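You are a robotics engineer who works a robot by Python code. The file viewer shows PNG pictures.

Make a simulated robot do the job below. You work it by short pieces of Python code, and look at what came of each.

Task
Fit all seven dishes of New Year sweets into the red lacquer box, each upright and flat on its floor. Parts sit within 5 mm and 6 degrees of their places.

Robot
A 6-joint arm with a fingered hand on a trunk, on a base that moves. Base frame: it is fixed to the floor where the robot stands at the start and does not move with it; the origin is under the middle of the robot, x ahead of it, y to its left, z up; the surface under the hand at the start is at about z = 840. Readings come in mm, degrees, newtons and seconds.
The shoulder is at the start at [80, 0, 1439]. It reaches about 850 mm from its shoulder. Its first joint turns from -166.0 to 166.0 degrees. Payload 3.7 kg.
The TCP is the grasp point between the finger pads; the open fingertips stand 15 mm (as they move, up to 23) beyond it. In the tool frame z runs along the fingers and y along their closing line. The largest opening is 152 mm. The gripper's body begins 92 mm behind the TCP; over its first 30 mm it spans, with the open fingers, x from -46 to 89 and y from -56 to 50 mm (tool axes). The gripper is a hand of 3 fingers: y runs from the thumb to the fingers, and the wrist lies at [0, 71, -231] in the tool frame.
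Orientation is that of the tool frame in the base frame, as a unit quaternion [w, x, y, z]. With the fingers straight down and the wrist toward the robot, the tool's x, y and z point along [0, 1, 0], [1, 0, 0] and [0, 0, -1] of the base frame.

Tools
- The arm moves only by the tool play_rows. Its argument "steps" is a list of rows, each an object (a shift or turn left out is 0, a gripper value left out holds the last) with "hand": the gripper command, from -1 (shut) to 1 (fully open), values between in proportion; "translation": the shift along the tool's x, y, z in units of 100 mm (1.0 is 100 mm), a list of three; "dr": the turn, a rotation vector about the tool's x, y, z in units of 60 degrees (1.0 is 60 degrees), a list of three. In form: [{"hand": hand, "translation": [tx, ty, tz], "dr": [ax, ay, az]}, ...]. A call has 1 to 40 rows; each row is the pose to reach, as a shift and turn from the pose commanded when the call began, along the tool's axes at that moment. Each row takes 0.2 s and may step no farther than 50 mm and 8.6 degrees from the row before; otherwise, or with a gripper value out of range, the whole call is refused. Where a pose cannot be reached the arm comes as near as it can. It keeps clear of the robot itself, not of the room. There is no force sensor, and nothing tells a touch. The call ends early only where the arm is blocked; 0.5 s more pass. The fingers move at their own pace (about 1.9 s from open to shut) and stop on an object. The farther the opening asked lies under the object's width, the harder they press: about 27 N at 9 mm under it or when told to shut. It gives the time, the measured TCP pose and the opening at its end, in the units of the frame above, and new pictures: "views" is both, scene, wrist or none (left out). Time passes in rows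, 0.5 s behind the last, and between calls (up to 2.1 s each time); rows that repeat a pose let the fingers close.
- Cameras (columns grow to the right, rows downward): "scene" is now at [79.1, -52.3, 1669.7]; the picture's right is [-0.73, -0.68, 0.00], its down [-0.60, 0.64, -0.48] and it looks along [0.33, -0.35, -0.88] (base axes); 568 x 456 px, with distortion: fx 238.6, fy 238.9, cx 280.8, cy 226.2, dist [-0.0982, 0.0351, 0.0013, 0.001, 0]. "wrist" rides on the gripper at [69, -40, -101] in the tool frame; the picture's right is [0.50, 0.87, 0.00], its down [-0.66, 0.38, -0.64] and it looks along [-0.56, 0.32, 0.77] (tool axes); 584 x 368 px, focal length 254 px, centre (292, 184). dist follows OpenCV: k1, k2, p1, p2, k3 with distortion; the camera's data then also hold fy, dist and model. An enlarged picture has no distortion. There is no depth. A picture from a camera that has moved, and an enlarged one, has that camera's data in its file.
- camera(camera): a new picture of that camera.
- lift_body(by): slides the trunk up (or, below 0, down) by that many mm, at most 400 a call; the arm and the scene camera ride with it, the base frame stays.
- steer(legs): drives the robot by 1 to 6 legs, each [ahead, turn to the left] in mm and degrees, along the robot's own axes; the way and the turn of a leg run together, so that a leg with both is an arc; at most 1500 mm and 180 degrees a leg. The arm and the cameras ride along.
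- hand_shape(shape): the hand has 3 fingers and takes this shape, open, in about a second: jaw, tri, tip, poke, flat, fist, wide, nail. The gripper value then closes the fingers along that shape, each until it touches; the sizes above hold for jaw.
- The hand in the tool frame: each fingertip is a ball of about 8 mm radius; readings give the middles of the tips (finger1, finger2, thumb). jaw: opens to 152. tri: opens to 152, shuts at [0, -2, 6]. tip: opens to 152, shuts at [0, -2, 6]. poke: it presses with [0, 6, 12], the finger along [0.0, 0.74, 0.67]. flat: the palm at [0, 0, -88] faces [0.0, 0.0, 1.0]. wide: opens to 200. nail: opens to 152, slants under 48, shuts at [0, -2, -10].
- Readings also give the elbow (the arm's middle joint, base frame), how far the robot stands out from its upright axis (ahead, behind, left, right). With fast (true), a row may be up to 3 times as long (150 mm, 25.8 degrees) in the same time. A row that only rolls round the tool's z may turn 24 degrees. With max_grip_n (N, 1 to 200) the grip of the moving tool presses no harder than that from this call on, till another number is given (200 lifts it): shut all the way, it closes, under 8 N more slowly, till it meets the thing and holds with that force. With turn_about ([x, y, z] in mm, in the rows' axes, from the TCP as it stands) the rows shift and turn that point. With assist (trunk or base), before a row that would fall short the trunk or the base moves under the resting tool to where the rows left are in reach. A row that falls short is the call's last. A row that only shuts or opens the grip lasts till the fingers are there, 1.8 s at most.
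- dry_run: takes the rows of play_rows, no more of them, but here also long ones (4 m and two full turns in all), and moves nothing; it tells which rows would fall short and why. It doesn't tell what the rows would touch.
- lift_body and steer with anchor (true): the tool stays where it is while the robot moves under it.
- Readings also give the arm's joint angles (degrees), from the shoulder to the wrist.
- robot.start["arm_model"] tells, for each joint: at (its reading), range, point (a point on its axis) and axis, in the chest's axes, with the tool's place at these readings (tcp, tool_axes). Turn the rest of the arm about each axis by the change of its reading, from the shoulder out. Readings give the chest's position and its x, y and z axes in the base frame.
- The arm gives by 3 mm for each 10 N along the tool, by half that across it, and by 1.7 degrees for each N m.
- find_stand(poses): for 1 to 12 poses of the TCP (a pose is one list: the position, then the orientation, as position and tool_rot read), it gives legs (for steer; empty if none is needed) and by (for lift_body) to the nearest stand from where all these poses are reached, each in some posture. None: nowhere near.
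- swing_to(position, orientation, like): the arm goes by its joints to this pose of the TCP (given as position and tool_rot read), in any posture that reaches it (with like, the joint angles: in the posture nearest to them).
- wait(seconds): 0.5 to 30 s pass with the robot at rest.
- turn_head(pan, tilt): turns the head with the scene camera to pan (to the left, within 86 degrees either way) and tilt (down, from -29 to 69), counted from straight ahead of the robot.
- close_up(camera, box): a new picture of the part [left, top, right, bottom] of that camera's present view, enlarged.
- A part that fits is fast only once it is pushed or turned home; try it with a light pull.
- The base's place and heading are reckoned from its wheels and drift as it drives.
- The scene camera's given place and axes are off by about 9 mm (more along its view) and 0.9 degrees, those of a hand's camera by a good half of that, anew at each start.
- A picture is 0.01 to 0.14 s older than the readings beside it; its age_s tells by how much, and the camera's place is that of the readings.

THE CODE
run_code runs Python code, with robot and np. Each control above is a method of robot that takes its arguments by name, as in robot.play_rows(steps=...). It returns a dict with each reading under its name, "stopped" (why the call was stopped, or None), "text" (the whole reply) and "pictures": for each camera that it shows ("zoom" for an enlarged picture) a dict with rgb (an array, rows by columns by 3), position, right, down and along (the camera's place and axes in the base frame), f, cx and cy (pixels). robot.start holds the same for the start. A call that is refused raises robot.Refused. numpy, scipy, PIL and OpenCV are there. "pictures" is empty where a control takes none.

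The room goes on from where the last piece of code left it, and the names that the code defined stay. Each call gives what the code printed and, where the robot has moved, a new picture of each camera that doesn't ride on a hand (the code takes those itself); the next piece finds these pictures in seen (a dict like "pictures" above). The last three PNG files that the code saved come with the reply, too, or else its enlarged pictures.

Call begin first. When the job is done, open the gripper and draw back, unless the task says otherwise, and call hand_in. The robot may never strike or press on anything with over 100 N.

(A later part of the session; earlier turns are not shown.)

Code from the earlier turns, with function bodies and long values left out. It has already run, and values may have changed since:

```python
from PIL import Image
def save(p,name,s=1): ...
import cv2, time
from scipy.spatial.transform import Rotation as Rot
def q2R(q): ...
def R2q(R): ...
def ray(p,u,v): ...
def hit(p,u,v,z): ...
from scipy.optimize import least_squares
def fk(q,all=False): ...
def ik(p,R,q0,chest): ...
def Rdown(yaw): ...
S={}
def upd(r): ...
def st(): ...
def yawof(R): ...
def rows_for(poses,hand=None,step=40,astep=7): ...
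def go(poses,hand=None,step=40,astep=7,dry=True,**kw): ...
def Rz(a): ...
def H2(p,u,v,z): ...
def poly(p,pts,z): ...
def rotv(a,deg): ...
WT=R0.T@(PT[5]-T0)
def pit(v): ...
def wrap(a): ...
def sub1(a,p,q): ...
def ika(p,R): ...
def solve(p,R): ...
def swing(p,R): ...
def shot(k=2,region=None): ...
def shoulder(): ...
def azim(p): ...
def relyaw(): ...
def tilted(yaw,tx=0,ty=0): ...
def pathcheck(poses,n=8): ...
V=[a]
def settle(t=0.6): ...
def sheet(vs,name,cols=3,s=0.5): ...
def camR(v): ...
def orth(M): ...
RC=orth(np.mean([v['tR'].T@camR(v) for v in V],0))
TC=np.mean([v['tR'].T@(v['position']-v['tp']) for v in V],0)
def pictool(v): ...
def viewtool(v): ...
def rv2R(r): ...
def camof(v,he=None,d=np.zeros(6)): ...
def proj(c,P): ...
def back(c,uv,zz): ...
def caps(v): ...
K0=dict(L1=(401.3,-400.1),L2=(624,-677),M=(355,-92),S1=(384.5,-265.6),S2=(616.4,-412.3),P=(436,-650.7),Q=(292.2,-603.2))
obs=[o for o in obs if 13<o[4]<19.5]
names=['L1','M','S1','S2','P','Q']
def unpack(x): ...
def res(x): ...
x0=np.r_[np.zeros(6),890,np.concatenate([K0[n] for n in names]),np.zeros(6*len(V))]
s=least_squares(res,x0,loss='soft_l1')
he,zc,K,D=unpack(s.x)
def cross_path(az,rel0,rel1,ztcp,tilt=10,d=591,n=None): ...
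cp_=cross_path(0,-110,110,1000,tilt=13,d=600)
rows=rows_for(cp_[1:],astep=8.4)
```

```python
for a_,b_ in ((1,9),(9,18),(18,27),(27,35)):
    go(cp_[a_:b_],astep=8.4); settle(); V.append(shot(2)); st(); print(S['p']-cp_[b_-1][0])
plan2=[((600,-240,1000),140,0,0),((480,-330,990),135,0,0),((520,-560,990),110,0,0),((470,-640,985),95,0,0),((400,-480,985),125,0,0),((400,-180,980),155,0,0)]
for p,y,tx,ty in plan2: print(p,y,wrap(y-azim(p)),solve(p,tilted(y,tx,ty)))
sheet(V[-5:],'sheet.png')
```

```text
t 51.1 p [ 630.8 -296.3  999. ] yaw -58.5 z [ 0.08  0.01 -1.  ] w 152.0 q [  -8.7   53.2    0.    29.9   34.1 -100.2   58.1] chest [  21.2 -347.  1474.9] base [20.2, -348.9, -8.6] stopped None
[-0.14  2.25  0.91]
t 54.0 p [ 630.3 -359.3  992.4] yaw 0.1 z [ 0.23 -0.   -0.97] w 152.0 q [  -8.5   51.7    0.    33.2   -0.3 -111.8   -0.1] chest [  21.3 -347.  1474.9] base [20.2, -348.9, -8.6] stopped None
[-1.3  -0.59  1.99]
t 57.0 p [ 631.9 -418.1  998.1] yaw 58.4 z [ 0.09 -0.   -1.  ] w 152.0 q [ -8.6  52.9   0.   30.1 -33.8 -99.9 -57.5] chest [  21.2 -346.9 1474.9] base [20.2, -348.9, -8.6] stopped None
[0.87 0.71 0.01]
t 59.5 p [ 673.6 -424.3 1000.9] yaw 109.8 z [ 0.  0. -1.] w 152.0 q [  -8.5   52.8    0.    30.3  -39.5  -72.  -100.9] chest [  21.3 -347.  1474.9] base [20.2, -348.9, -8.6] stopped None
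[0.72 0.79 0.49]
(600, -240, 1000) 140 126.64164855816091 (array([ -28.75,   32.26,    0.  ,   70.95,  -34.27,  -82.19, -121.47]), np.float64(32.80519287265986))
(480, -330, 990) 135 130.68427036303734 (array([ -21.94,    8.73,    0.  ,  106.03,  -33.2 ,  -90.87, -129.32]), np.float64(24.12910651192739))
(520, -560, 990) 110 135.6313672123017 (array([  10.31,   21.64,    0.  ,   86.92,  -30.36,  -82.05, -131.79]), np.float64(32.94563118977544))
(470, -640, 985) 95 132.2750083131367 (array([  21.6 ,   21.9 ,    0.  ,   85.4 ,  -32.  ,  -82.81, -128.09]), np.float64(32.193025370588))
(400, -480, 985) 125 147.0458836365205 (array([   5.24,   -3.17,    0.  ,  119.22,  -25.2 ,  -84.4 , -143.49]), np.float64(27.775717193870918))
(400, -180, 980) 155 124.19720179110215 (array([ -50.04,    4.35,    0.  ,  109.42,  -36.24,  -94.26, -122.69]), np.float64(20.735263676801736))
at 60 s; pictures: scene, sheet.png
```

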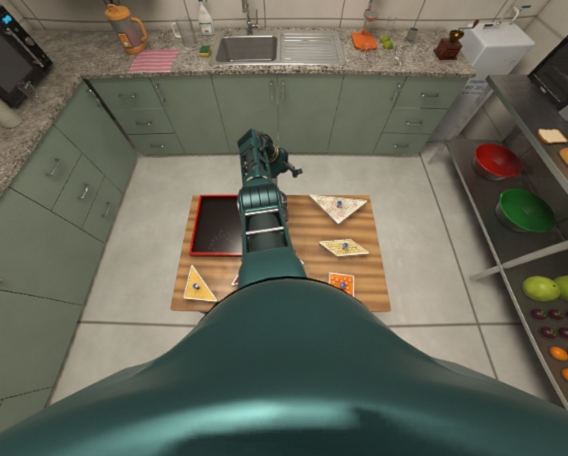

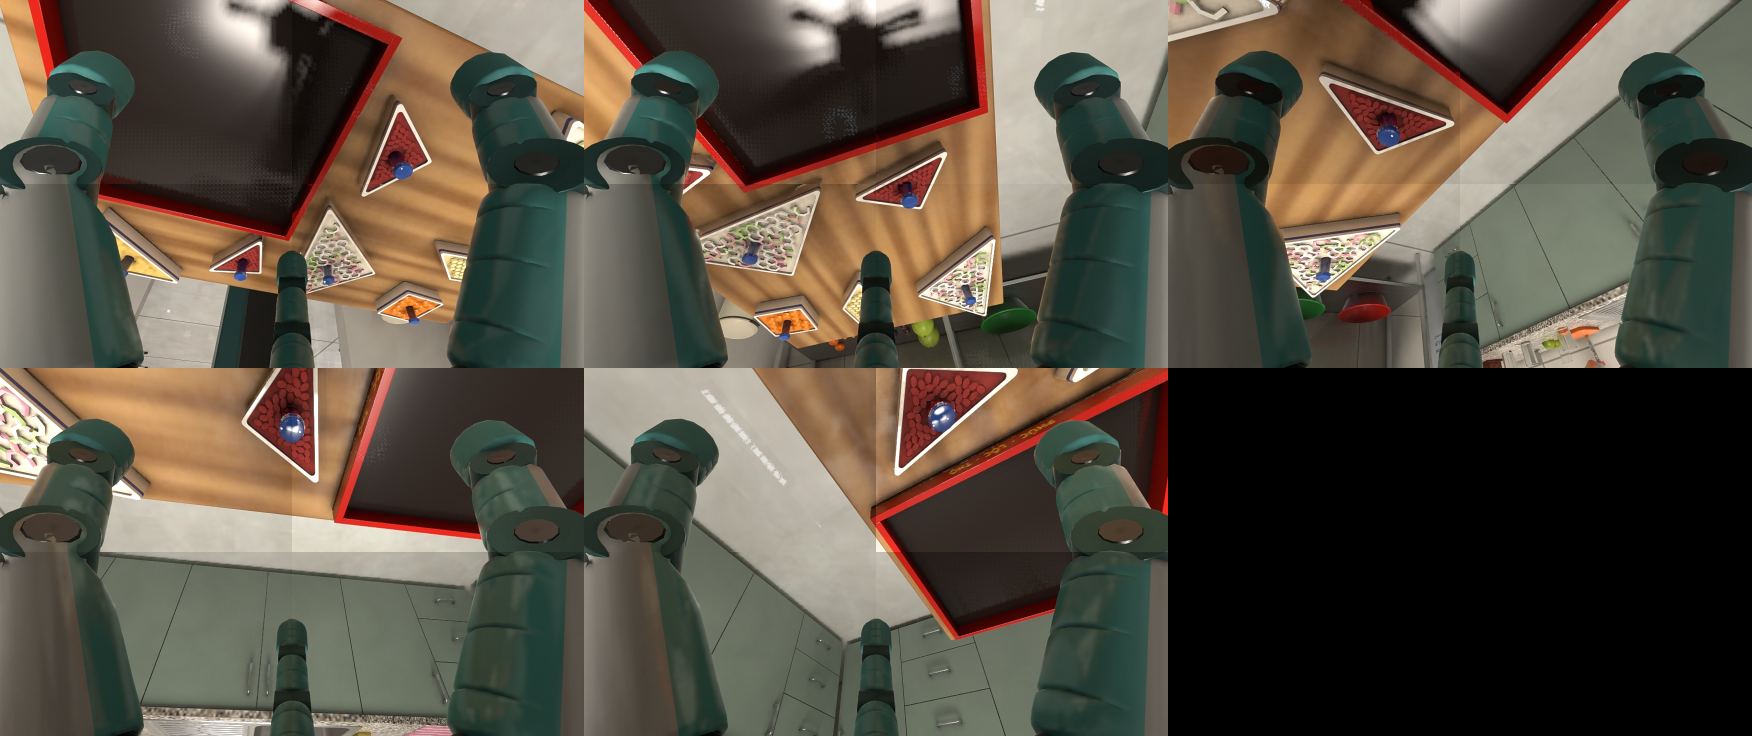

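```python
plan2=[((600,-240,1000),140,0,0),((400,-180,980),155,0,0),((480,-330,990),135,0,0),((380,-480,985),115,0,0),((400,-650,985),85,0,0),((540,-690,995),85,0,0)]
for p,y,tx,ty in plan2:
    ps=[(np.array(p,float),tilted(y,tx,ty))]
    m,j=pathcheck(ps); assert m>2 and j<30,(m,j)
    go(ps,step=35,astep=6); settle(); V.append(shot(2))
sheet(V[-6:],'sheet.png'); print(len(V))
import pickle; pickle.dump(V,open('V.pkl','wb'))
```

```text
23
at 73 s; pictures: scene, sheet.png
```

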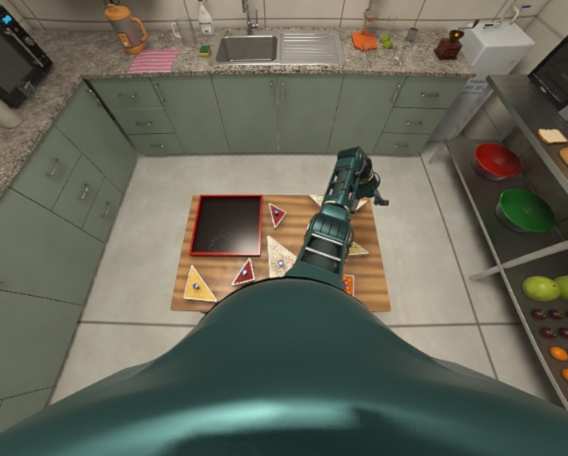

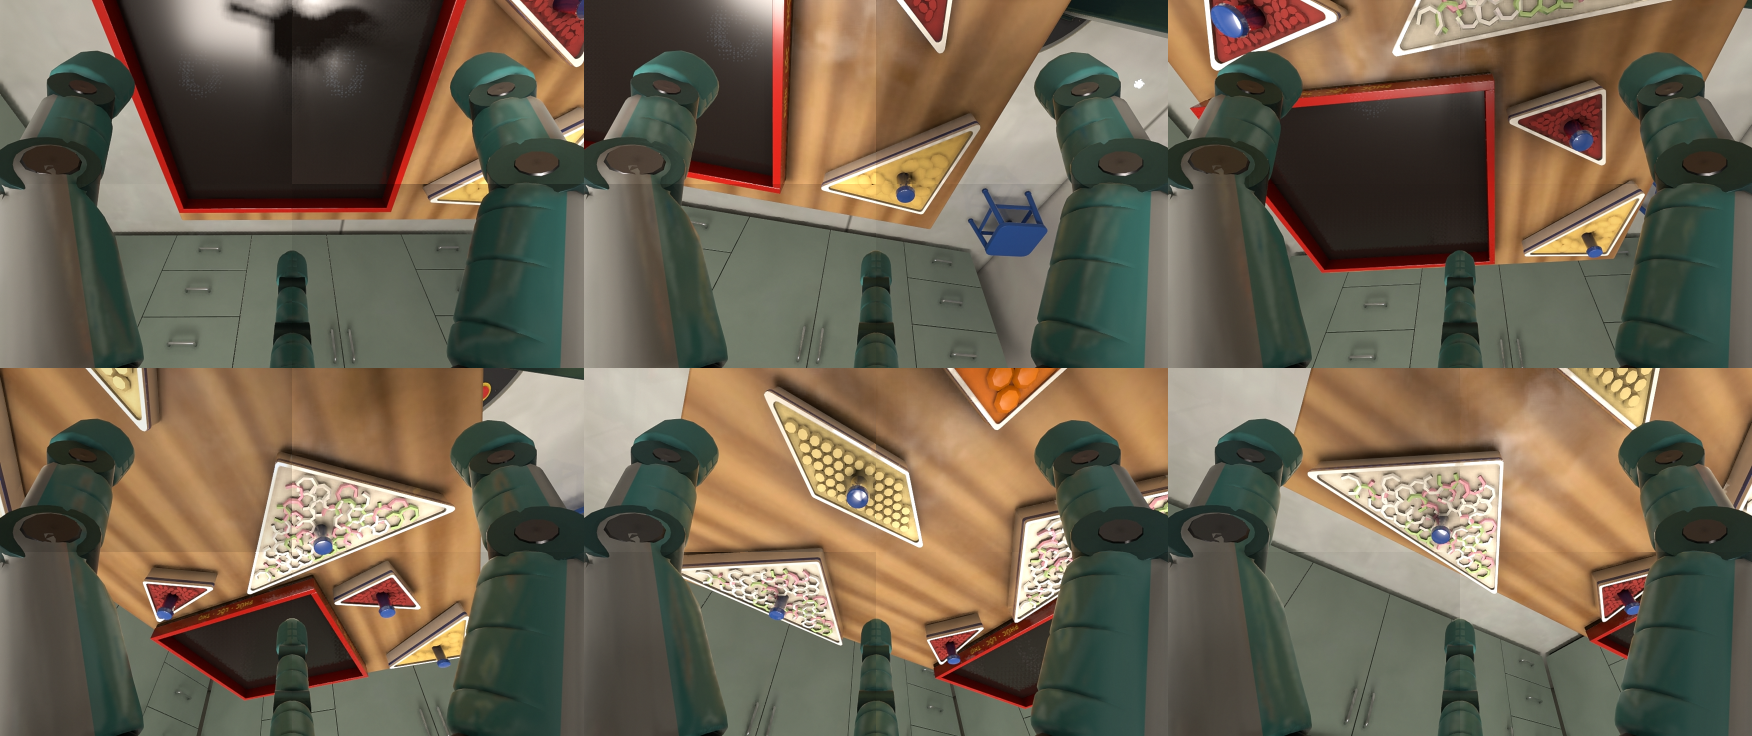

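```python
from scipy.ndimage import map_coordinates, gaussian_filter1d
U=64.4; r2=np.sqrt(2)
def nominal(n,u):
    k=n[0]
    if k=='L': P=[(4/3,0),(-2/3,2),(-2/3,-2)]
    if k=='M': P=[(2*r2/3,0),(-r2/3,r2),(-r2/3,-r2)]
    if k=='S': P=[(2/3,0),(-1/3,1),(-1/3,-1)]
    if k=='Q': h=1/r2; P=[(h,h),(-h,h),(-h,-h),(h,-h)]
    if k=='P': P=[(-1.5,.5),(-.5,-.5),(1.5,-.5),(.5,.5)]
    return np.array(P)*u
def inset(P,d):
    n=len(P); d=np.broadcast_to(d,n); E=np.roll(P,-1,0)-P; E/=np.linalg.norm(E,axis=1,keepdims=True); N=np.c_[E[:,1],-E[:,0]]
    c=(N*P).sum(1)-d
    return np.array([np.linalg.solve(np.array([N[i-1],N[i]]),[c[i-1],c[i]]) for i in range(n)])
def R2(a): a=np.radians(a); return np.array([[np.cos(a),-np.sin(a)],[np.sin(a),np.cos(a)]])
def place(P,pose): return P@R2(pose[2]).T+np.array(pose[:2])
def sq(a,b=None): b=a if b is None else b; return np.array([(a,b),(-a,b),(-a,-b),(a,-b)],float)
def polymask(polys,k):
    m=np.zeros((368*k,584*k),np.uint8)
    for p in polys: cv2.fillPoly(m,[(np.array(p)*k/2).astype(np.int32)],1)
    return m
OPENM=[[(0,270),(45,265),(88,190),(88,140),(130,105),(190,92),(245,110),(278,165),(265,215),(235,250),(205,400),(245,470),(295,690),(290,736),(0,736)],
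 [(1168,280),(1125,270),(1082,195),(1078,145),(1035,105),(970,95),(925,115),(893,160),(905,210),(935,250),(960,385),(925,490),(888,700),(890,736),(1168,736)],
 [(530,736),(545,520),(565,495),(605,495),(622,520),(636,736)]]
def getmask(v):
    if 'mask' not in v: v['mask']=polymask(OPENM,v['k'])
    return v['mask']
def chan(v,kind):
    key='_c'+kind
    if key not in v:
        im=v['rgb'].astype(np.float32); v[key]=im.min(2) if kind=='w' else im[...,0]-im[...,1]
    return v[key]
def find_edges(v,c,P3,kind,W=2.0,sign=1,seg=8.,endgap=9.,thr=None):
    """P3: closed polygon (n,3), ccw. returns list of (edge idx, pixel, offset mm, score, mm per px, t)"""
    out=[]; F=chan(v,kind); mask=getmask(v); Hh,Ww=F.shape; n=len(P3)
    up=np.cross(P3[1]-P3[0],P3[2]-P3[1]); up/=np.linalg.norm(up)
    ds=0.1; s=np.arange(-W-3.5,W+3.5+1e-6,ds)
    for e in range(n):
        A,B=P3[e],P3[(e+1)%n]; L=np.linalg.norm(B-A); t=(B-A)/L; N=np.cross(t,up)*sign
        m=max(1,int((L-2*endgap)/seg))
        for tt in endgap+(np.arange(m)+.5)*(L-2*endgap)/m:
            C=A+t*tt
            if ((C-c['o'])@c['R'])[2]<30: continue
            al=np.linspace(-seg*.4,seg*.4,9)
            uv=proj(c,(C+al[:,None,None]*t+s[None,:,None]*N).reshape(-1,3))
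            if uv.min()<1 or uv[:,0].max()>Ww-2 or uv[:,1].max()>Hh-2: continue
            if mask[uv[:,1].astype(int),uv[:,0].astype(int)].any(): continue
            a0,a1,a2=proj(c,np.array([C,C+t,C+N])); tn=(a1-a0)/np.linalg.norm(a1-a0); mmpp=1/abs(tn[0]*(a2-a0)[1]-tn[1]*(a2-a0)[0])
            if mmpp>1.3: continue
            pr=map_coordinates(F,[uv[:,1],uv[:,0]],order=1).reshape(9,-1).mean(0)
            cs=np.r_[0,np.cumsum(pr)]; idx=np.arange(35,len(s)-35)
            inn=(cs[idx-3]-cs[idx-28])/25; o1=(cs[idx+33]-cs[idx+3])/30; o2=(cs[idx+13]-cs[idx+3])/10
            g=-gaussian_filter1d(pr,max(0.15,0.6*mmpp)/ds,order=1)
            sc=np.minimum(inn-o1,inn-o2)
            pk=[j for j,i in enumerate(idx) if g[i]>=g[i-1] and g[i]>g[i+1] and sc[j]>(thr or 30) and inn[j]>(120 if kind=='w' else 85) and g[i]>0.35*g[idx].max()]
            if not pk: continue
            j=max(pk,key=lambda j:(sc[j]+0.5*inn[j]) if kind=='w' else inn[j]+0.3*sc[j]); i=idx[j]
            off=s[i]+ds*0.5*(g[i-1]-g[i+1])/(g[i-1]-2*g[i]+g[i+1])
            out.append((e,proj(c,C+off*N)[0],off,sc[j],mmpp,tt))
    return out
def z3(P,zz): return np.c_[P,np.full(len(P),zz)]
# caps first, on all views
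K0.update(K); obs=[]
for i,v in enumerate(V):
    c=camof(v)
    for u,vv,A in caps(v):
        P=back(c,[u,vv],891)[0]; n=min(K0,key=lambda n:np.linalg.norm(P[:2]-K0[n])); d=P[:2]-K0[n]
        X=(P-c['o'])@c['R']; dia=2*np.sqrt(A/np.pi)/c['f']*X[2]*np.sqrt(X[2]/np.linalg.norm(X))
        if np.linalg.norm(d)<30 and 14<dia<19.5: obs.append((i,n,u,vv,dia))
names=['L1','M','S1','S2','P','Q','L2']
def unpack(x):
    he=dict(t=TC+x[:3],R=RC@rv2R(x[3:6]),fs=1.0,k1=0.0); zc=x[6]
    K={n:x[7+2*i:9+2*i] for i,n in enumerate(names)}; D=x[21:].reshape(-1,6); return he,zc,K,D
x0=np.r_[np.zeros(6),890,np.concatenate([K0[n] for n in names]),np.zeros(6*len(V))]
s=least_squares(res,x0,loss='soft_l1'); he,zc,K,D=unpack(s.x); print(len(obs),s.x[:7],K); print(D.std(0),np.abs(s.fun[:2*len(obs)]).mean())
HE=dict(he)
ang=dict(L1=-92.4,L2=164.8,M=122.7,S1=-127.7,S2=-83.7,Q=-14.5,P=88.2)
OB={n:np.r_[K[n],ang[n]] for n in names}; OB['box']=np.array([603,-212,-8.2])
G=dict(zd=864.,zb=868.,ai=129.3,ao=136.5,d={n:0.8 for n in names})
def shape(n,G_=None): G_=G_ or G; return inset(nominal(n,U),G_['d'][n])
def overlay(v,c,polys,pts=(),sc=1):
    im=v['rgb'].copy()
    for P,col in polys:
        for e in range(len(P)):
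            L=np.linspace(P[e],P[(e+1)%len(P)],30); ok=((L-c['o'])@c['R'])[:,2]>20
            if ok.sum()>1: cv2.polylines(im,[(np.clip(proj(c,L[ok]),-5000,9000)*16).astype(np.int32)],False,col,1,cv2.LINE_AA,4)
    for p in pts: cv2.circle(im,(int(p[0]*16),int(p[1]*16)),32,(255,0,255),-1,cv2.LINE_AA,4)
    return im
def allpolys(OB,G): return [(z3(place(shape(n,G),OB[n]),G['zd']),(0,255,0)) for n in names]+[(z3(place(sq(G[a]),OB['box']),G['zb']),(0,255,255)) for a in('ai','ao')]
sheet([overlay(V[i],camof(V[i],HE,D[i]),allpolys(OB,G)) for i in (11,12,19,21)],'sheet.png',2,0.75)
```

```text
52 [ -3.05   0.75   3.63   0.02   0.16  -0.16 891.18] {'L1': array([ 399.63, -400.16]), 'M': array([363.26, -88.3 ]), 'S1': array([ 386.96, -265.3 ]), 'S2': array([ 615.98, -418.05]), 'P': array([ 426.56, -652.14]), 'Q': array([ 283.26, -601.46]), 'L2': array([ 614.09, -681.68])}
[0.26 0.34 0.29 0.03 0.02 0.02] 0.24800407540322011
at 73 s; pictures: sheet.png
```

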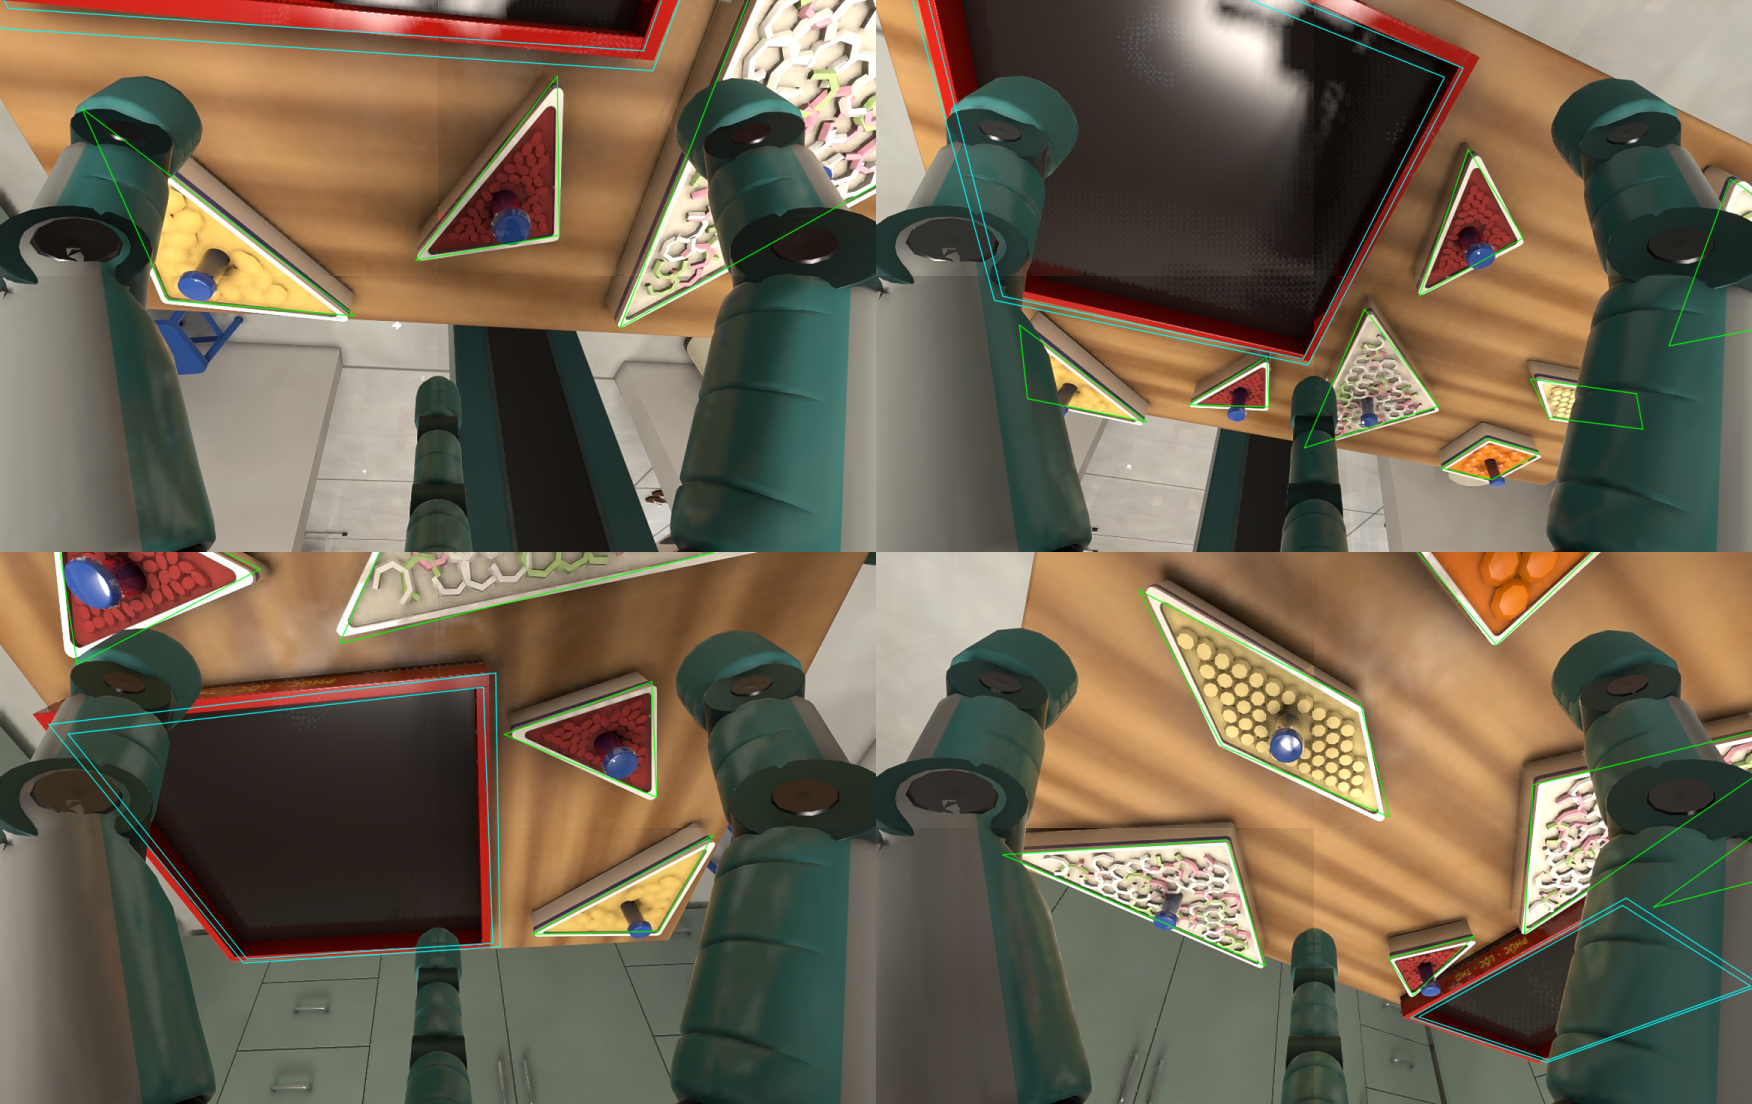

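```python
from scipy.sparse import lil_matrix
OB['box']=np.array([610,-216.5,-9.0]); objs=names+['box']
def linedist(c,P3,e,uv):
    # signed pixel distance of uv from projected edge e (undistorted, via plane normals)
    A=(P3[e]-c['o'])@c['R']; B=(P3[(e+1)%len(P3)]-c['o'])@c['R']; n=np.cross(A,B)
    x=(uv-[c['cx'],c['cy']])/c['f']
    if c['k1']:
        x0=x.copy()
        for _ in range(3): x=x0/(1+c['k1']*(x*x).sum(1,keepdims=True))
    return (n[:,0]*x[:,0]+n[:,1]*x[:,1]+n[:,2])/np.hypot(n[:,0],n[:,1])*c['f']
def unp(x):
    he=dict(t=TC+x[:3],R=RC@rv2R(x[3:6]),fs=1+x[6]/100,k1=x[7]/100)
    G=dict(zd=x[8],zb=x[9],ai=x[10],ao=x[11],zc=x[12],asp=x[13],tilt=x[14:16],d={n:x[16+i] for i,n in enumerate(names)})
    OB={n:x[23+3*i:26+3*i] for i,n in enumerate(objs)}; D=x[47:].reshape(-1,6); return he,G,OB,D
def zt(P,zz,G): return np.c_[P,zz+(P-[500,-350])@G['tilt']/1000]
def model(OB,G):
    M={n:zt(place(shape(n,G),OB[n]),G['zd'],G) for n in names}
    for a in('ai','ao'): M[a]=zt(place(sq(G[a]+G['asp'],G[a]-G['asp']),OB['box']),G['zb'],G)
    return M
x=np.r_[s.x[:6],0,0,866,870,129.3,136.5,891,0,0,0,[0.8]*7,np.concatenate([OB[n] for n in objs]),D.ravel()]
def resid(x,E,parts=False):
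    he,G,OB,D=unp(x); M=model(OB,G); r=[]
    for i,v in enumerate(V):
        c=camof(v,he,D[i])
        for n,(e,uv) in E[i].items(): r.append(linedist(c,M[n],e,uv)/0.5)
    if parts: return r
    return np.r_[np.concatenate(r),x[:3]/4,x[3:6]/0.5,x[6]/0.5,x[7]/0.5,x[14:16]/2,(D/[.7,.7,.7,.12,.12,.12]).ravel()*1.0]
for W in (5,2.5,1.2):
    he,G,OB,D=unp(x); M=model(OB,G); E=[]
    for i,v in enumerate(V):
        c=camof(v,he,D[i]); Ei={}
        for n,P in M.items():
            f=find_edges(v,c,P,'r' if n in('ai','ao') else 'w',W=W,sign=-1 if n=='ai' else 1,seg=14 if n in('ai','ao') else 10)
            if f: Ei[n]=(np.array([a[0] for a in f]),np.array([a[1] for a in f]))
        E.append(Ei)
    t0=time.time(); so=least_squares(resid,x,args=(E,),loss='cauchy',f_scale=max(1.5,W),max_nfev=15,x_scale='jac'); x=so.x
    he,G,OB,D=unp(x); r=np.concatenate(resid(x,E,True))*0.5
    print(W,len(r),'med px',np.median(np.abs(r)),(np.abs(r)>1).mean(),x[:8],time.time()-t0); print(x[8:23]); print(OB); print(D.std(0))
sheet([overlay(V[i],camof(V[i],he,D[i]),[(P,(0,255,0)) for P in model(OB,G).values()],np.vstack([a[1] for a in E[i].values()])) for i in (11,12,19,21)],'sheet.png',2,0.75)
```

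```text
5 2767 med px 0.09343339043547352 0.005782435851102277 [-3.12  1.03  2.39  0.07  0.12 -0.13 -0.05  0.04] 39.440688371658325
[868.37 867.31 130.66 138.45 593.89  -0.03   0.1    0.05  -0.01   0.01   0.23   0.27   0.18  -0.02  -0.15]
{'L1': array([ 399.33, -400.21,  -94.31]), 'M': array([362.85, -88.02, 121.1 ]), 'S1': array([ 386.68, -264.99, -129.7 ]), 'S2': array([ 615.61, -418.27,  -86.85]), 'P': array([ 426.51, -652.16,   85.24]), 'Q': array([ 282.97, -601.67,  -16.66]), 'L2': array([ 613.7 , -681.88,  163.79]), 'box': array([ 611.25, -214.49,   -9.58])}
[0.35 0.39 0.49 0.04 0.05 0.04]
2.5 2837 med px 0.09304026101866994 0.0038773352132534366 [-3.12  1.04  2.43  0.08  0.12 -0.13 -0.04  0.06] 20.338308334350586
[   868.31    867.23    130.64    138.44 830378.1      -0.02     -0.07      0.27     -0.02      0.03      0.24      0.27      0.18      0.03     -0.16]
{'L1': array([ 399.3 , -400.2 ,  -94.32]), 'M': array([362.89, -88.09, 121.1 ]), 'S1': array([ 386.7, -265. , -129.7]), 'S2': array([ 615.63, -418.25,  -86.86]), 'P': array([ 426.49, -652.15,   85.24]), 'Q': array([ 283.07, -601.7 ,  -16.63]), 'L2': array([ 613.73, -681.86,  163.79]), 'box': array([ 611.24, -214.5 ,   -9.58])}
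[0.34 0.39 0.49 0.05 0.05 0.04]
1.2 2860 med px 0.08761865703209201 0.0038461538461538464 [-3.11  1.05  2.44  0.08  0.11 -0.13 -0.03  0.06] 17.099650144577026
[  868.28   867.19   130.62   138.44 -7974.1     -0.02    -0.05     0.29    -0.02     0.03     0.24     0.27     0.18     0.03    -0.16]
{'L1': array([ 399.31, -400.2 ,  -94.32]), 'M': array([362.9 , -88.09, 121.11]), 'S1': array([ 386.71, -264.99, -129.71]), 'S2': array([ 615.62, -418.25,  -86.86]), 'P': array([ 426.49, -652.13,   85.24]), 'Q': array([ 283.07, -601.68,  -16.64]), 'L2': array([ 613.73, -681.84,  163.8 ]), 'box': array([ 611.24, -214.52,   -9.58])}
[0.34 0.39 0.49 0.05 0.05 0.04]
at 73 s; pictures: sheet.png
```

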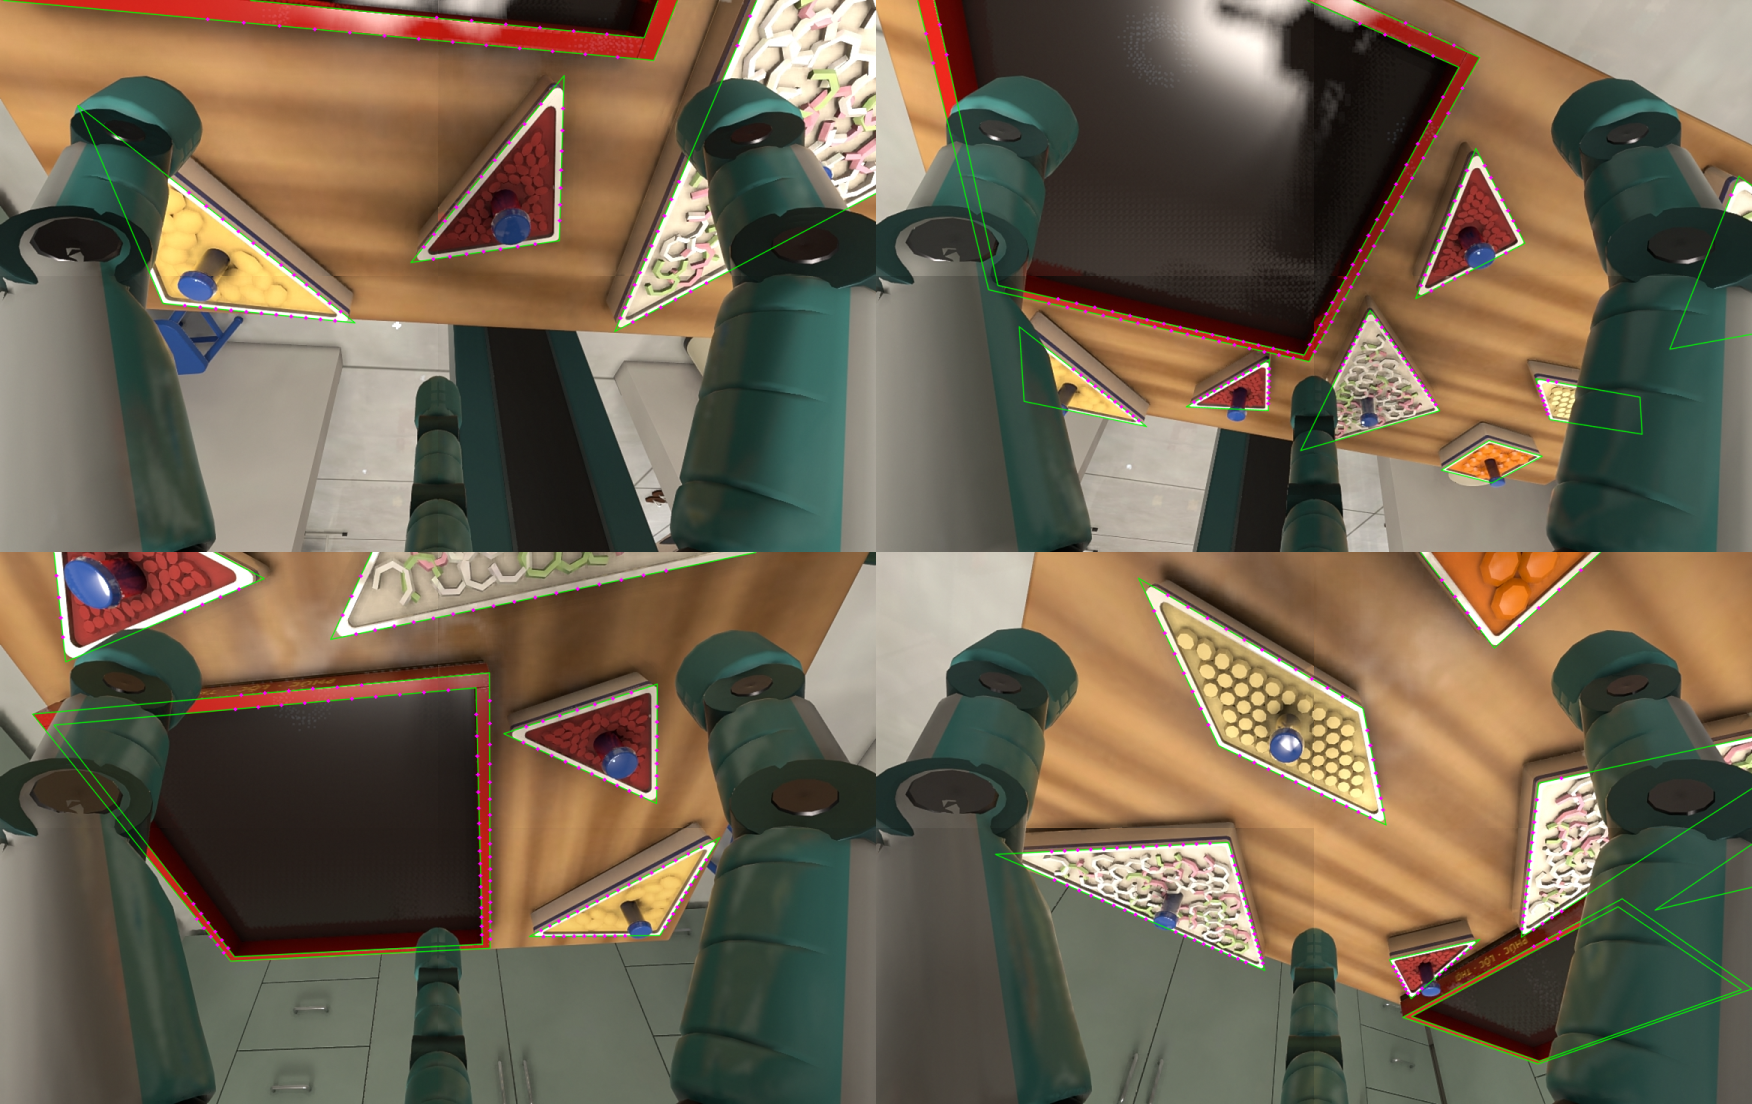

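```python
HE=dict(he); DV=D.copy(); GG=G; GG['tilt']=np.zeros(2); OB={k:np.array(v) for k,v in OB.items()}; OB0={k:v.copy() for k,v in OB.items()}
pickle.dump((HE,GG,OB),open('cal.pkl','wb'))
def vwarp(v,c,A,B,z0=832,z1=900,ppm=8):
    A=np.array(A[:2]);B=np.array(B[:2]);L=np.linalg.norm(B-A); t=np.arange(0,L,1/ppm); zz=np.arange(z1,z0,-1/ppm)
    P=np.zeros((len(zz),len(t),3)); P[...,:2]=A+(B-A)/L*t[None,:,None]; P[...,2]=zz[:,None]
    uv=proj(c,P.reshape(-1,3)).reshape(len(zz),len(t),2).astype(np.float32)
    im=cv2.remap(v['rgb'],uv[...,0],uv[...,1],cv2.INTER_CUBIC); im=(255*(im/255.)**0.7).astype(np.uint8)
    for h in range(835,z1,5):
        y=int((z1-h)*ppm); cv2.line(im,(0,y),(25,y),(0,255,0),1); cv2.putText(im,str(h),(27,y+4),0,0.4,(0,255,0),1)
    return im
M_=model(OB,GG)
def sides(n,sign,minang=35):
    out=[]
    for i,v in enumerate(V):
        c=camof(v,HE,DV[i]); P=M_[n]
        for e in range(len(P)):
            A,B=P[e],P[(e+1)%len(P)]; t=(B-A)/np.linalg.norm(B-A); N=np.cross(t,[0,0,1])*sign; C=(A+B)/2; dv=c['o']-C
            uv=proj(c,np.array([C,C-[0,0,28],C+t*15-[0,0,14],C-t*15-[0,0,14]]))
            if ((C-c['o'])@c['R'])[2]<30 or uv.min()<0 or uv[:,0].max()>1167 or uv[:,1].max()>735 or getmask(v)[uv[:,1].astype(int),uv[:,0].astype(int)].any() or N@dv<0: continue
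            out.append((np.linalg.norm(uv[0]-uv[1])*(N@dv)/np.linalg.norm(dv[:2]),i,C-t*18,C+t*18))
    return sorted(out,key=lambda a:-a[0])
ims=[]
for n,sg_,cnt in (('M',1,1),('P',1,1),('ai',-1,2),('ao',1,1)):
    for sc_,i,A,B in sides(n,sg_)[:cnt]: print(n,i,sc_); ims.append(vwarp(V[i],camof(V[i],HE,DV[i]),A,B)[:,:280])
# knob, on the vertical plane through its axis, from the most oblique view
for n,i in (('Q',6),):
    c=camof(V[i],HE,DV[i]); d=c['o'][:2]-OB[n][:2]; print('elev',np.degrees(np.arctan2(c['o'][2]-885,np.linalg.norm(d)))); d/=np.linalg.norm(d); t=np.array([-d[1],d[0]])
    ims.append(vwarp(V[i],c,OB[n][:2]-t*18,OB[n][:2]+t*18,z0=840,z1=908)[:,:280])
Image.fromarray(np.hstack(ims)).save('z.png')
```

```text
M 11 38.71144344830593
P 5 31.236688328632603
ai 16 34.23425664766495
ai 10 32.37064515503743
ao 5 34.84828974450959
elev 39.83325465132711
at 73 s; pictures: z.png
```

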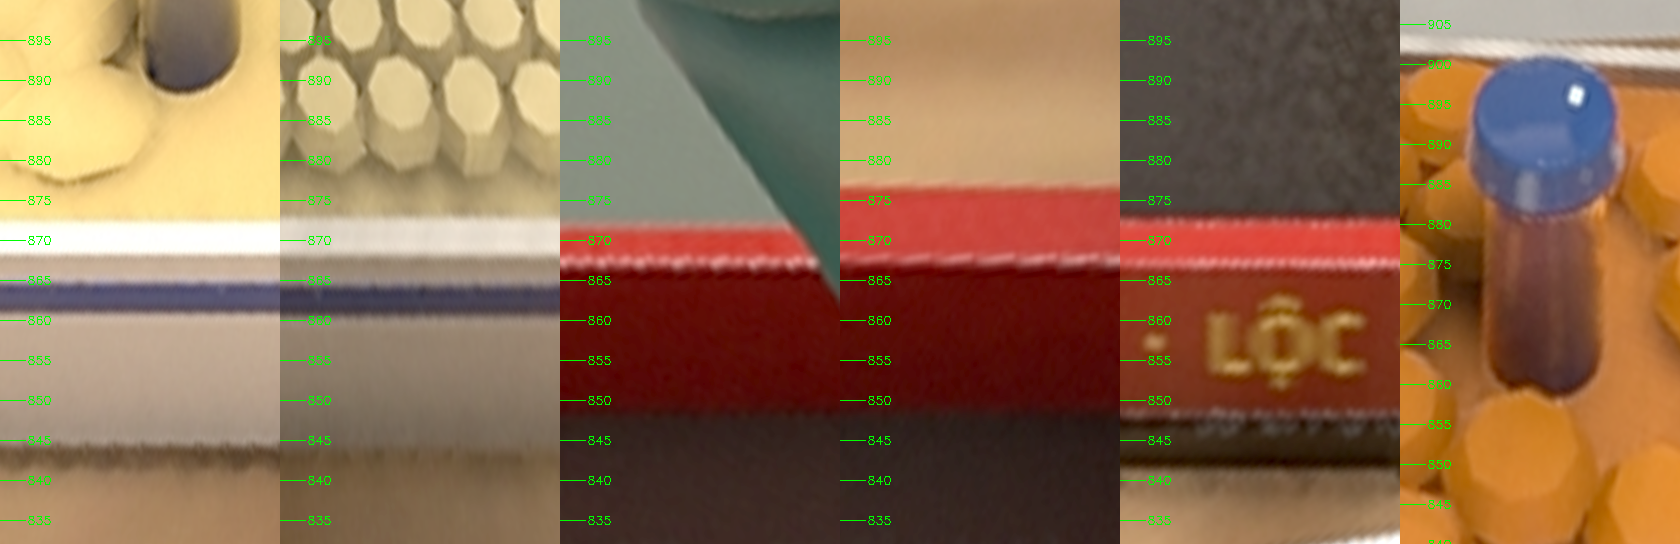

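```python
upd(robot.hand_shape(shape='tri')); print(S['w'],S['tips'].tolist())
def grip(h,n=1,**kw):
    return upd(robot.play_rows(steps=[{'hand':float(h)}]*n,**kw))
ims=[]
for h in (0.3,-0.2,-0.45,-0.6,-0.8):
    grip(h,2); print(h,S['w'],S['tips'].tolist(),np.linalg.norm(S['tips'][:,:2]-S['tips'][:,:2].mean(0),axis=1),S['tips'].mean(0))
    if h in(-0.45,-0.8): ims.append(shot(2))
sheet(ims,'sheet.png',1,1)
```

```text
152.0 [[72.7, 42.2, 6.2], [-73.8, 41.7, 6.1], [0.3, -84.3, 4.7]]
0.3 98.6 [[48.9, 29.0, 5.8], [-49.0, 29.1, 6.3], [0.0, -58.6, 6.6]] [56.97 57.05 58.43] [-0.03 -0.17  6.23]
-0.2 60.6 [[33.2, 19.2, 6.0], [-32.8, 19.1, 5.7], [0.1, -39.2, 5.9]] [38.36 38.25 38.9 ] [ 0.17 -0.3   5.87]
-0.45 41.7 [[24.9, 14.0, 6.3], [-24.8, 14.3, 6.2], [-0.4, -28.6, 5.6]] [28.7  28.59 28.5 ] [-0.1  -0.1   6.03]
-0.6 28.4 [[18.1, 11.2, 5.5], [-18.6, 10.0, 6.5], [0.6, -21.9, 5.8]] [21.38 21.26 21.67] [ 0.03 -0.23  5.93]
-0.8 14.2 [[11.1, 5.5, 4.6], [-10.4, 6.3, 4.9], [-0.1, -13.0, 4.9]] [12.39 12.54 12.6 ] [ 0.2 -0.4  4.8]
at 81 s; pictures: scene, sheet.png
```

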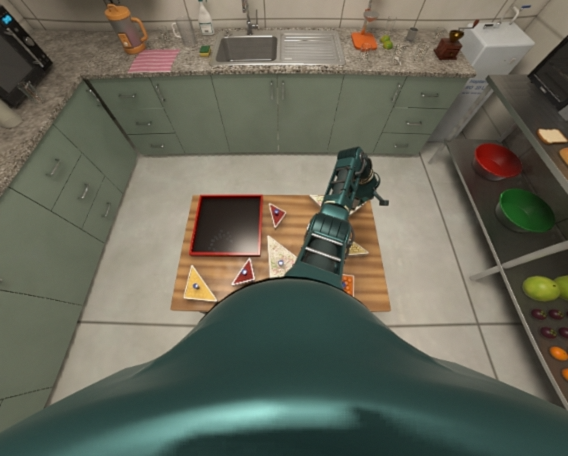

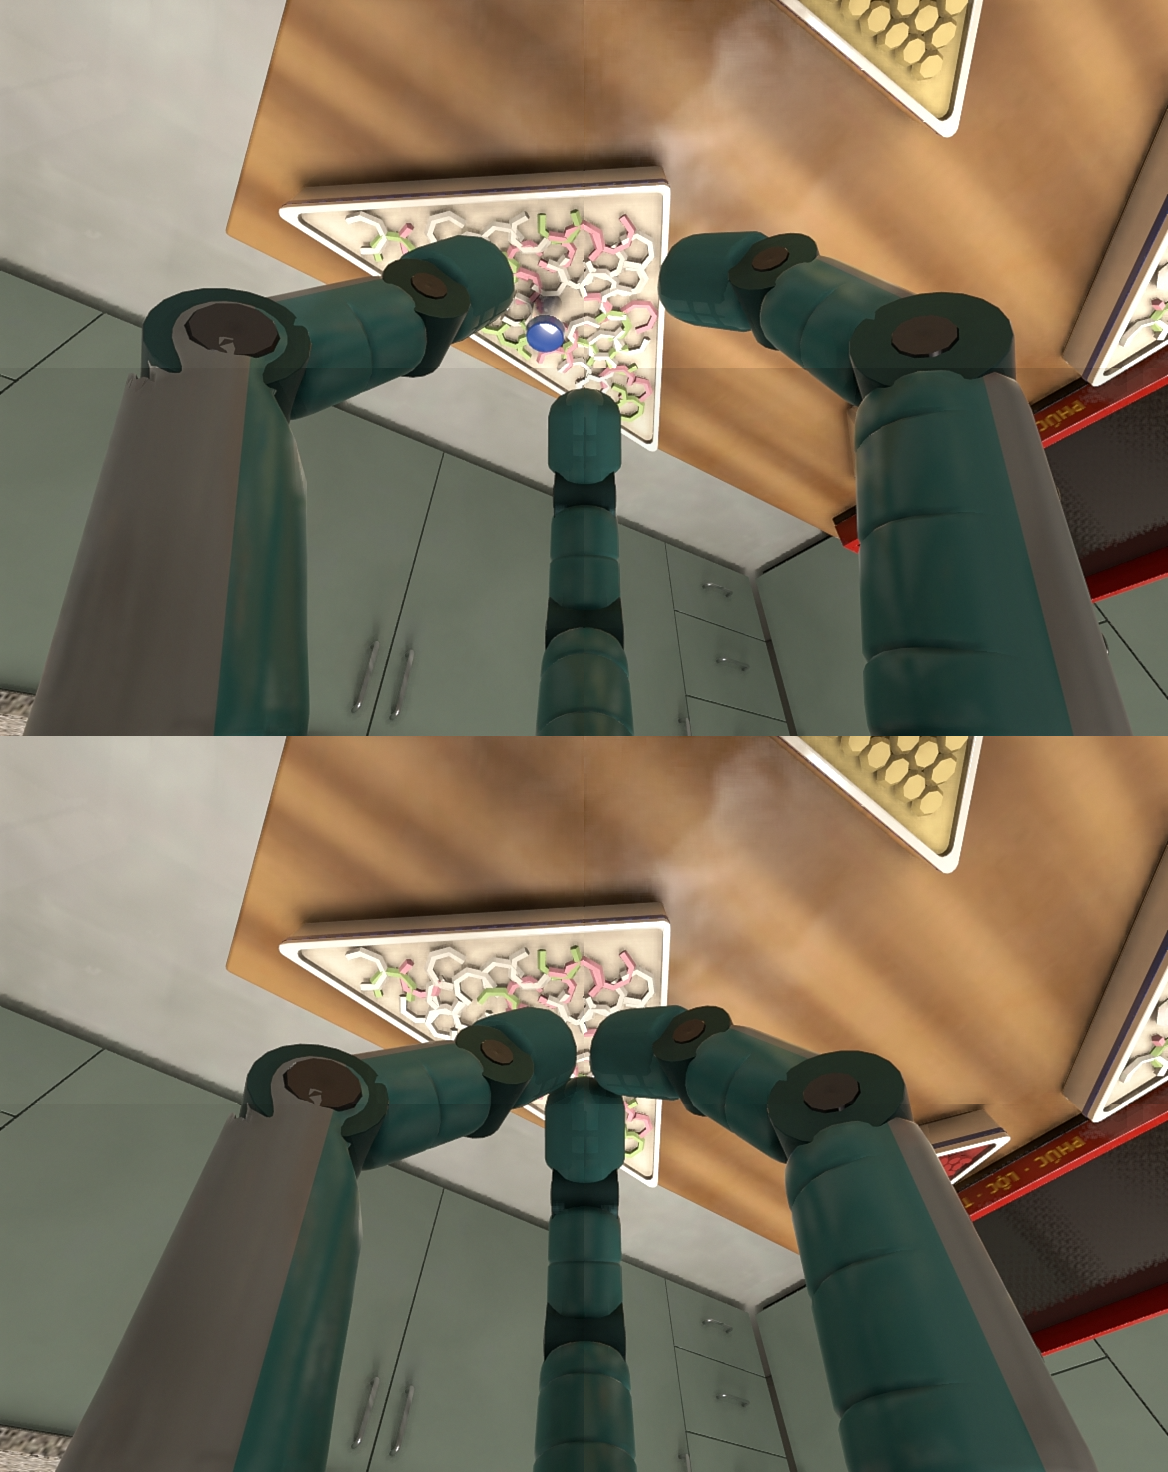

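```python
M42=[[(25,736),(125,375),(140,365),(142,320),(170,293),(225,286),(275,296),(385,272),(392,258),(425,240),(470,233),(500,242),(516,275),(510,305),(470,335),(445,372),(420,378),(295,420),(308,480),(310,736)],
 [(660,275),(672,245),(700,231),(790,231),(815,240),(822,262),(915,295),(960,292),(1005,312),(1016,345),(1016,378),(1030,410),(1145,736),(863,736),(855,400),(800,372),(760,345),(745,330),(700,328),(668,305)],
 [(535,736),(548,610),(552,480),(547,420),(560,395),(585,387),(612,397),(623,425),(617,490),(625,620),(635,736)]]
M19=[[(62,736),(215,380),(225,345),(245,317),(295,303),(340,311),(445,296),(460,281),(500,266),(545,267),(575,300),(578,330),(545,355),(520,375),(485,402),(365,437),(357,520),(335,736)],
 [(590,300),(615,273),(690,262),(735,268),(750,287),(838,312),(885,315),(920,340),(930,385),(950,420),(1095,736),(836,736),(785,425),(690,370),(680,345),(620,340),(592,325)],
 [(535,736),(548,570),(552,440),(544,370),(560,345),(585,338),(610,345),(625,370),(617,445),(626,570),(636,736)]]
def getmask(v):
    if 'mask' not in v:
        w=v['w']; m=polymask(OPENM if w>100 else M42 if w>33 else M19,v['k'])
        v['mask']=cv2.dilate(m,np.ones((3*v['k']+1,)*2,np.uint8)) if w<=100 else m
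    return v['mask']
ZT,ZF,DH=842.3,848.3,26.0
INBOX=set(); HELD={}
def T4(p,R): T=np.eye(4); T[:3,:3]=R; T[:3,3]=p; return T
def tf(T,P): return P@T[:3,:3].T+T[:3,3]
def dT(d): return T4(d[:3],rv2R(d[3:]))
def objT(n,pose): return T4([pose[0],pose[1],GG['zb'] if n=='box' else (ZF if n in INBOX else ZT)+DH],Rz(pose[2]))
SHP={n:shape(n,GG) for n in names}; SHP['ai']=sq(GG['ai']); SHP['ao']=sq(GG['ao'])
OCT=np.array([[np.cos(a),np.sin(a)] for a in np.arange(8)*np.pi/4])
def prism(P,z0,z1,T):
    E=np.roll(P,-1,0)-P; E=E/np.linalg.norm(E,axis=1,keepdims=True); N=np.c_[E[:,1],-E[:,0],np.zeros(len(P))]
    c=np.r_[(N[:,:2]*P).sum(1),z1,-z0]; N=np.vstack([N,[0,0,1],[0,0,-1]])@T[:3,:3].T
    return N,c+N@T[:3,3]
def occluded(o,Ps,prs):
    occ=np.zeros(len(Ps),bool)
    for N,c in prs:
        a=c-N@o; b=(Ps-o)@N.T
        with np.errstate(divide='ignore',invalid='ignore'): t=a/b
        tin=np.where(b<0,t,-np.inf).max(1); tout=np.where(b>0,t,np.inf).min(1)
        occ|=(tin<tout)&(tin<1)&(tout>0)
    return occ
def edges2(v,c,P3,kind,W,sign,prs,seg=7.,endgap=8.):
    out=[]; F=chan(v,kind); mask=getmask(v); Hh,Ww=F.shape; n=len(P3)
    up=np.cross(P3[1]-P3[0],P3[2]-P3[1]); up/=np.linalg.norm(up)
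    ds=0.1; s=np.arange(-W-3.5,W+3.5+1e-6,ds); al=np.linspace(-seg*.4,seg*.4,9)
    for e in range(n):
        A,B=P3[e],P3[(e+1)%n]; L=np.linalg.norm(B-A); t=(B-A)/L; N=np.cross(t,up)*sign
        m=max(1,int((L-2*endgap)/seg))
        for tt in endgap+(np.arange(m)+.5)*(L-2*endgap)/m:
            C=A+t*tt
            if ((C-c['o'])@c['R'])[2]<30: continue
            uv=proj(c,(C+al[:,None,None]*t+s[None,:,None]*N).reshape(-1,3))
            if uv.min()<1 or uv[:,0].max()>Ww-2 or uv[:,1].max()>Hh-2: continue
            if mask[uv[:,1].astype(int),uv[:,0].astype(int)].any(): continue
            if occluded(c['o'],np.array([C+a*t+b*N+up*.4 for a in(-4,4) for b in(-2.5,0,0.6)]),prs).any(): continue
            a0,a1,a2=proj(c,np.array([C,C+t,C+N])); tn=(a1-a0)/np.linalg.norm(a1-a0); mmpp=1/abs(tn[0]*(a2-a0)[1]-tn[1]*(a2-a0)[0])
            if mmpp>1.1: continue
            pr=map_coordinates(F,[uv[:,1],uv[:,0]],order=1).reshape(9,-1).mean(0)
            cs=np.r_[0,np.cumsum(pr)]; idx=np.arange(35,len(s)-35)
            inn=(cs[idx-3]-cs[idx-28])/25; o1=(cs[idx+33]-cs[idx+3])/30; o2=np.array([pr[i+2:i+13].min() for i in idx])
            g=-gaussian_filter1d(pr,max(0.12,0.6*mmpp)/ds,order=1)
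            sc=inn-o2
            pk=[j for j,i in enumerate(idx) if g[i]>=g[i-1] and g[i]>g[i+1] and sc[j]>25 and inn[j]>(100 if kind=='w' else 80) and g[i]>0.35*g[idx].max()]
            if not pk: continue
            j=max(pk,key=lambda j:(0.5*sc[j]+0.5*(inn[j]-o1[j])+0.7*inn[j]) if kind=='w' else inn[j]+0.3*sc[j]); i=idx[j]
            off=s[i]+ds*0.5*(g[i-1]-g[i+1])/(g[i-1]-2*g[i]+g[i+1])
            out.append((e,proj(c,C+off*N)[0],off))
    return out
OFF=np.eye(4)   # model frame <- reading frame
def camT(v,Tt): return dict(o=Tt[:3,3]+Tt[:3,:3]@HE['t'],R=Tt[:3,:3]@HE['R'],f=v['f']*HE['fs'],cx=v['cx']-0.5,cy=v['cy']-0.5,k1=HE['k1'])
def fitv(v,free={},held=None,hprior=(1.5,1.5,1.,.7,.7,2.),cprior=(3,3,.6,.1,.1,.6),Ws=(4,1.5,0.8),use=None,T0_=None,show=True,name='fit.png'):
    """free: name->sigma(x,y,th). held: name, with HELD[name] the dish's pose in the tool."""
    Tr=OFF@T4(*viewtool(v)); fr=list(free); use=use or [n for n in objs if n!=held]
    def un(x):
        Tt=T4(Tr[:3,3]+x[:3],rv2R(x[3:6])@Tr[:3,:3]); ob={n:OB[n].copy() for n in objs}
        for i,n in enumerate(fr): ob[n]=OB[n]+x[12+3*i:15+3*i]
        Ts={n:objT(n,ob[n]) for n in objs}; H=None
        if held: H=HELD[held]@dT(x[6:12]); Ts[held]=Tt@H
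        M={}
        for n in use+([held] if held else []):
            for a in (('ai','ao') if n=='box' else (n,)): M[a]=tf(Ts[n],z3(SHP[a],0))
        return Tt,ob,Ts,H,M
    sig=np.r_[cprior,hprior,np.concatenate([free[n] for n in fr]) if fr else []]
    x=np.zeros(len(sig))
    if T0_ is not None: x[:3]=T0_[:3,3]-Tr[:3,3]; x[3:6]=np.degrees(Rot.from_matrix(T0_[:3,:3]@Tr[:3,:3].T).as_rotvec())
    def rs(x,E,parts=False):
        Tt,ob,Ts,H,M=un(x); c=camT(v,Tt); r={n:linedist(c,M[n],e,uv)/(0.35*v['k']/2) for n,(e,uv) in E.items()}
        if parts: return r
        rr=np.concatenate(list(r.values())); rr=np.sign(rr)*np.sqrt(fsc**2*np.log1p((rr/fsc)**2))
        return np.r_[rr,x/sig]
    for W in Ws:
        Tt,ob,Ts,H,M=un(x); c=camT(v,Tt); E={}
        for a,P in M.items():
            prs=[prism(SHP[n],-DH,0,Ts[n]) for n in names if n!=a]+[prism(OCT*11,0,28,Ts[n]) for n in names]
            f=edges2(v,c,P,'r' if a in('ai','ao') else 'w',W,-1 if a=='ai' else 1,prs,seg=10 if a in('ai','ao') else 6)
            if f: E[a]=(np.array([q[0] for q in f]),np.array([q[1] for q in f]))
        for fsc in ((10,3) if W>1 else (1.5,)):
            so=least_squares(rs,x,args=(E,),max_nfev=30,x_scale=sig); x=so.x
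    Tt,ob,Ts,H,M=un(x); r=rs(x,E,True); sd=np.sqrt(np.diag(np.linalg.inv(so.jac.T@so.jac)))
    info={n:(np.bincount(E[n][0][np.abs(r[n])<2.5],minlength=len(M[n])).tolist(),int((np.abs(r[n])>=2.5).sum()),round(float(np.median(np.abs(r[n]))*.35),2)) for n in E}
    im=overlay(v,camT(v,Tt),[(P,(0,255,0)) for P in M.values()],np.vstack([e[1] for e in E.values()]))
    if name: Image.fromarray(im).save(name)
    if show: print(' edges',info); print(' cam d',x[:6],'sd',sd[:6],*(('held d',x[6:12],'sd',sd[6:12]) if held else ()),{n:x[12+3*i:15+3*i] for i,n in enumerate(fr)})
    return dict(T=Tt,ob=ob,Ts=Ts,H=H,x=x,sd=sd,info=info,v=v,im=im,E=E)
def readT(): return T4(S['p'],S['R'])
def goto(p,yaw,**kw):
    """target in the model frame, level tool"""
    T=np.linalg.inv(OFF)@T4(p,Rdown(yaw)); ps=[(T[:3,3],T[:3,:3])]
    m,j=pathcheck(ps); assert m>1.5 and j<35,(m,j)
    kw.setdefault('step',30); kw.setdefault('astep',5); return go(ps,**kw)
ZG=887.7
for zz in (ZG,930,960): print(solve([399.3,-400.2,zz],Rdown(94)))
grip(-0.45,2)
goto([399.3,-400.2,985],110); goto([399.3,-400.2,935],94); settle(); st()
F=fitv(shot(2))
```

```text
(array([-14.16,  -0.47,   0.  ,  94.69, -40.12, -94.29, -91.47]), np.float64(20.708456200857512))
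(array([ -14.16,   -0.33,    0.  ,  103.72,  -40.93, -101.27,  -97.48]), np.float64(13.728674008897187))
(array([ -14.17,    0.46,    0.  ,  109.42,  -41.98, -106.14, -101.9 ]), np.float64(8.863364210823462))
t 86.8 p [ 400.8 -398.   937.6] yaw 94.4 z [ 0.  0. -1.] w 43.1 q [ -14.4   -0.1    0.   105.1  -41.1 -102.3  -98.5] chest [  20.7 -346.7 1475.1] base [20.2, -348.9, -8.6] stopped None
 edges {'L1': ([16, 24, 4], 1, 0.09), 'M': ([0, 9, 0], 0, 0.05), 'S1': ([6, 8, 0], 0, 0.23), 'S2': ([0, 18, 7], 0, 0.05), 'ai': ([0, 18, 17, 0], 0, 0.15), 'ao': ([0, 18, 19, 0], 0, 0.27)}
 cam d [ 0.14  0.06 -0.09 -0.03  0.01 -0.01] sd [0.05 0.03 0.06 0.02 0.02 0.01] {}
at 87 s; pictures: scene, fit.png
```

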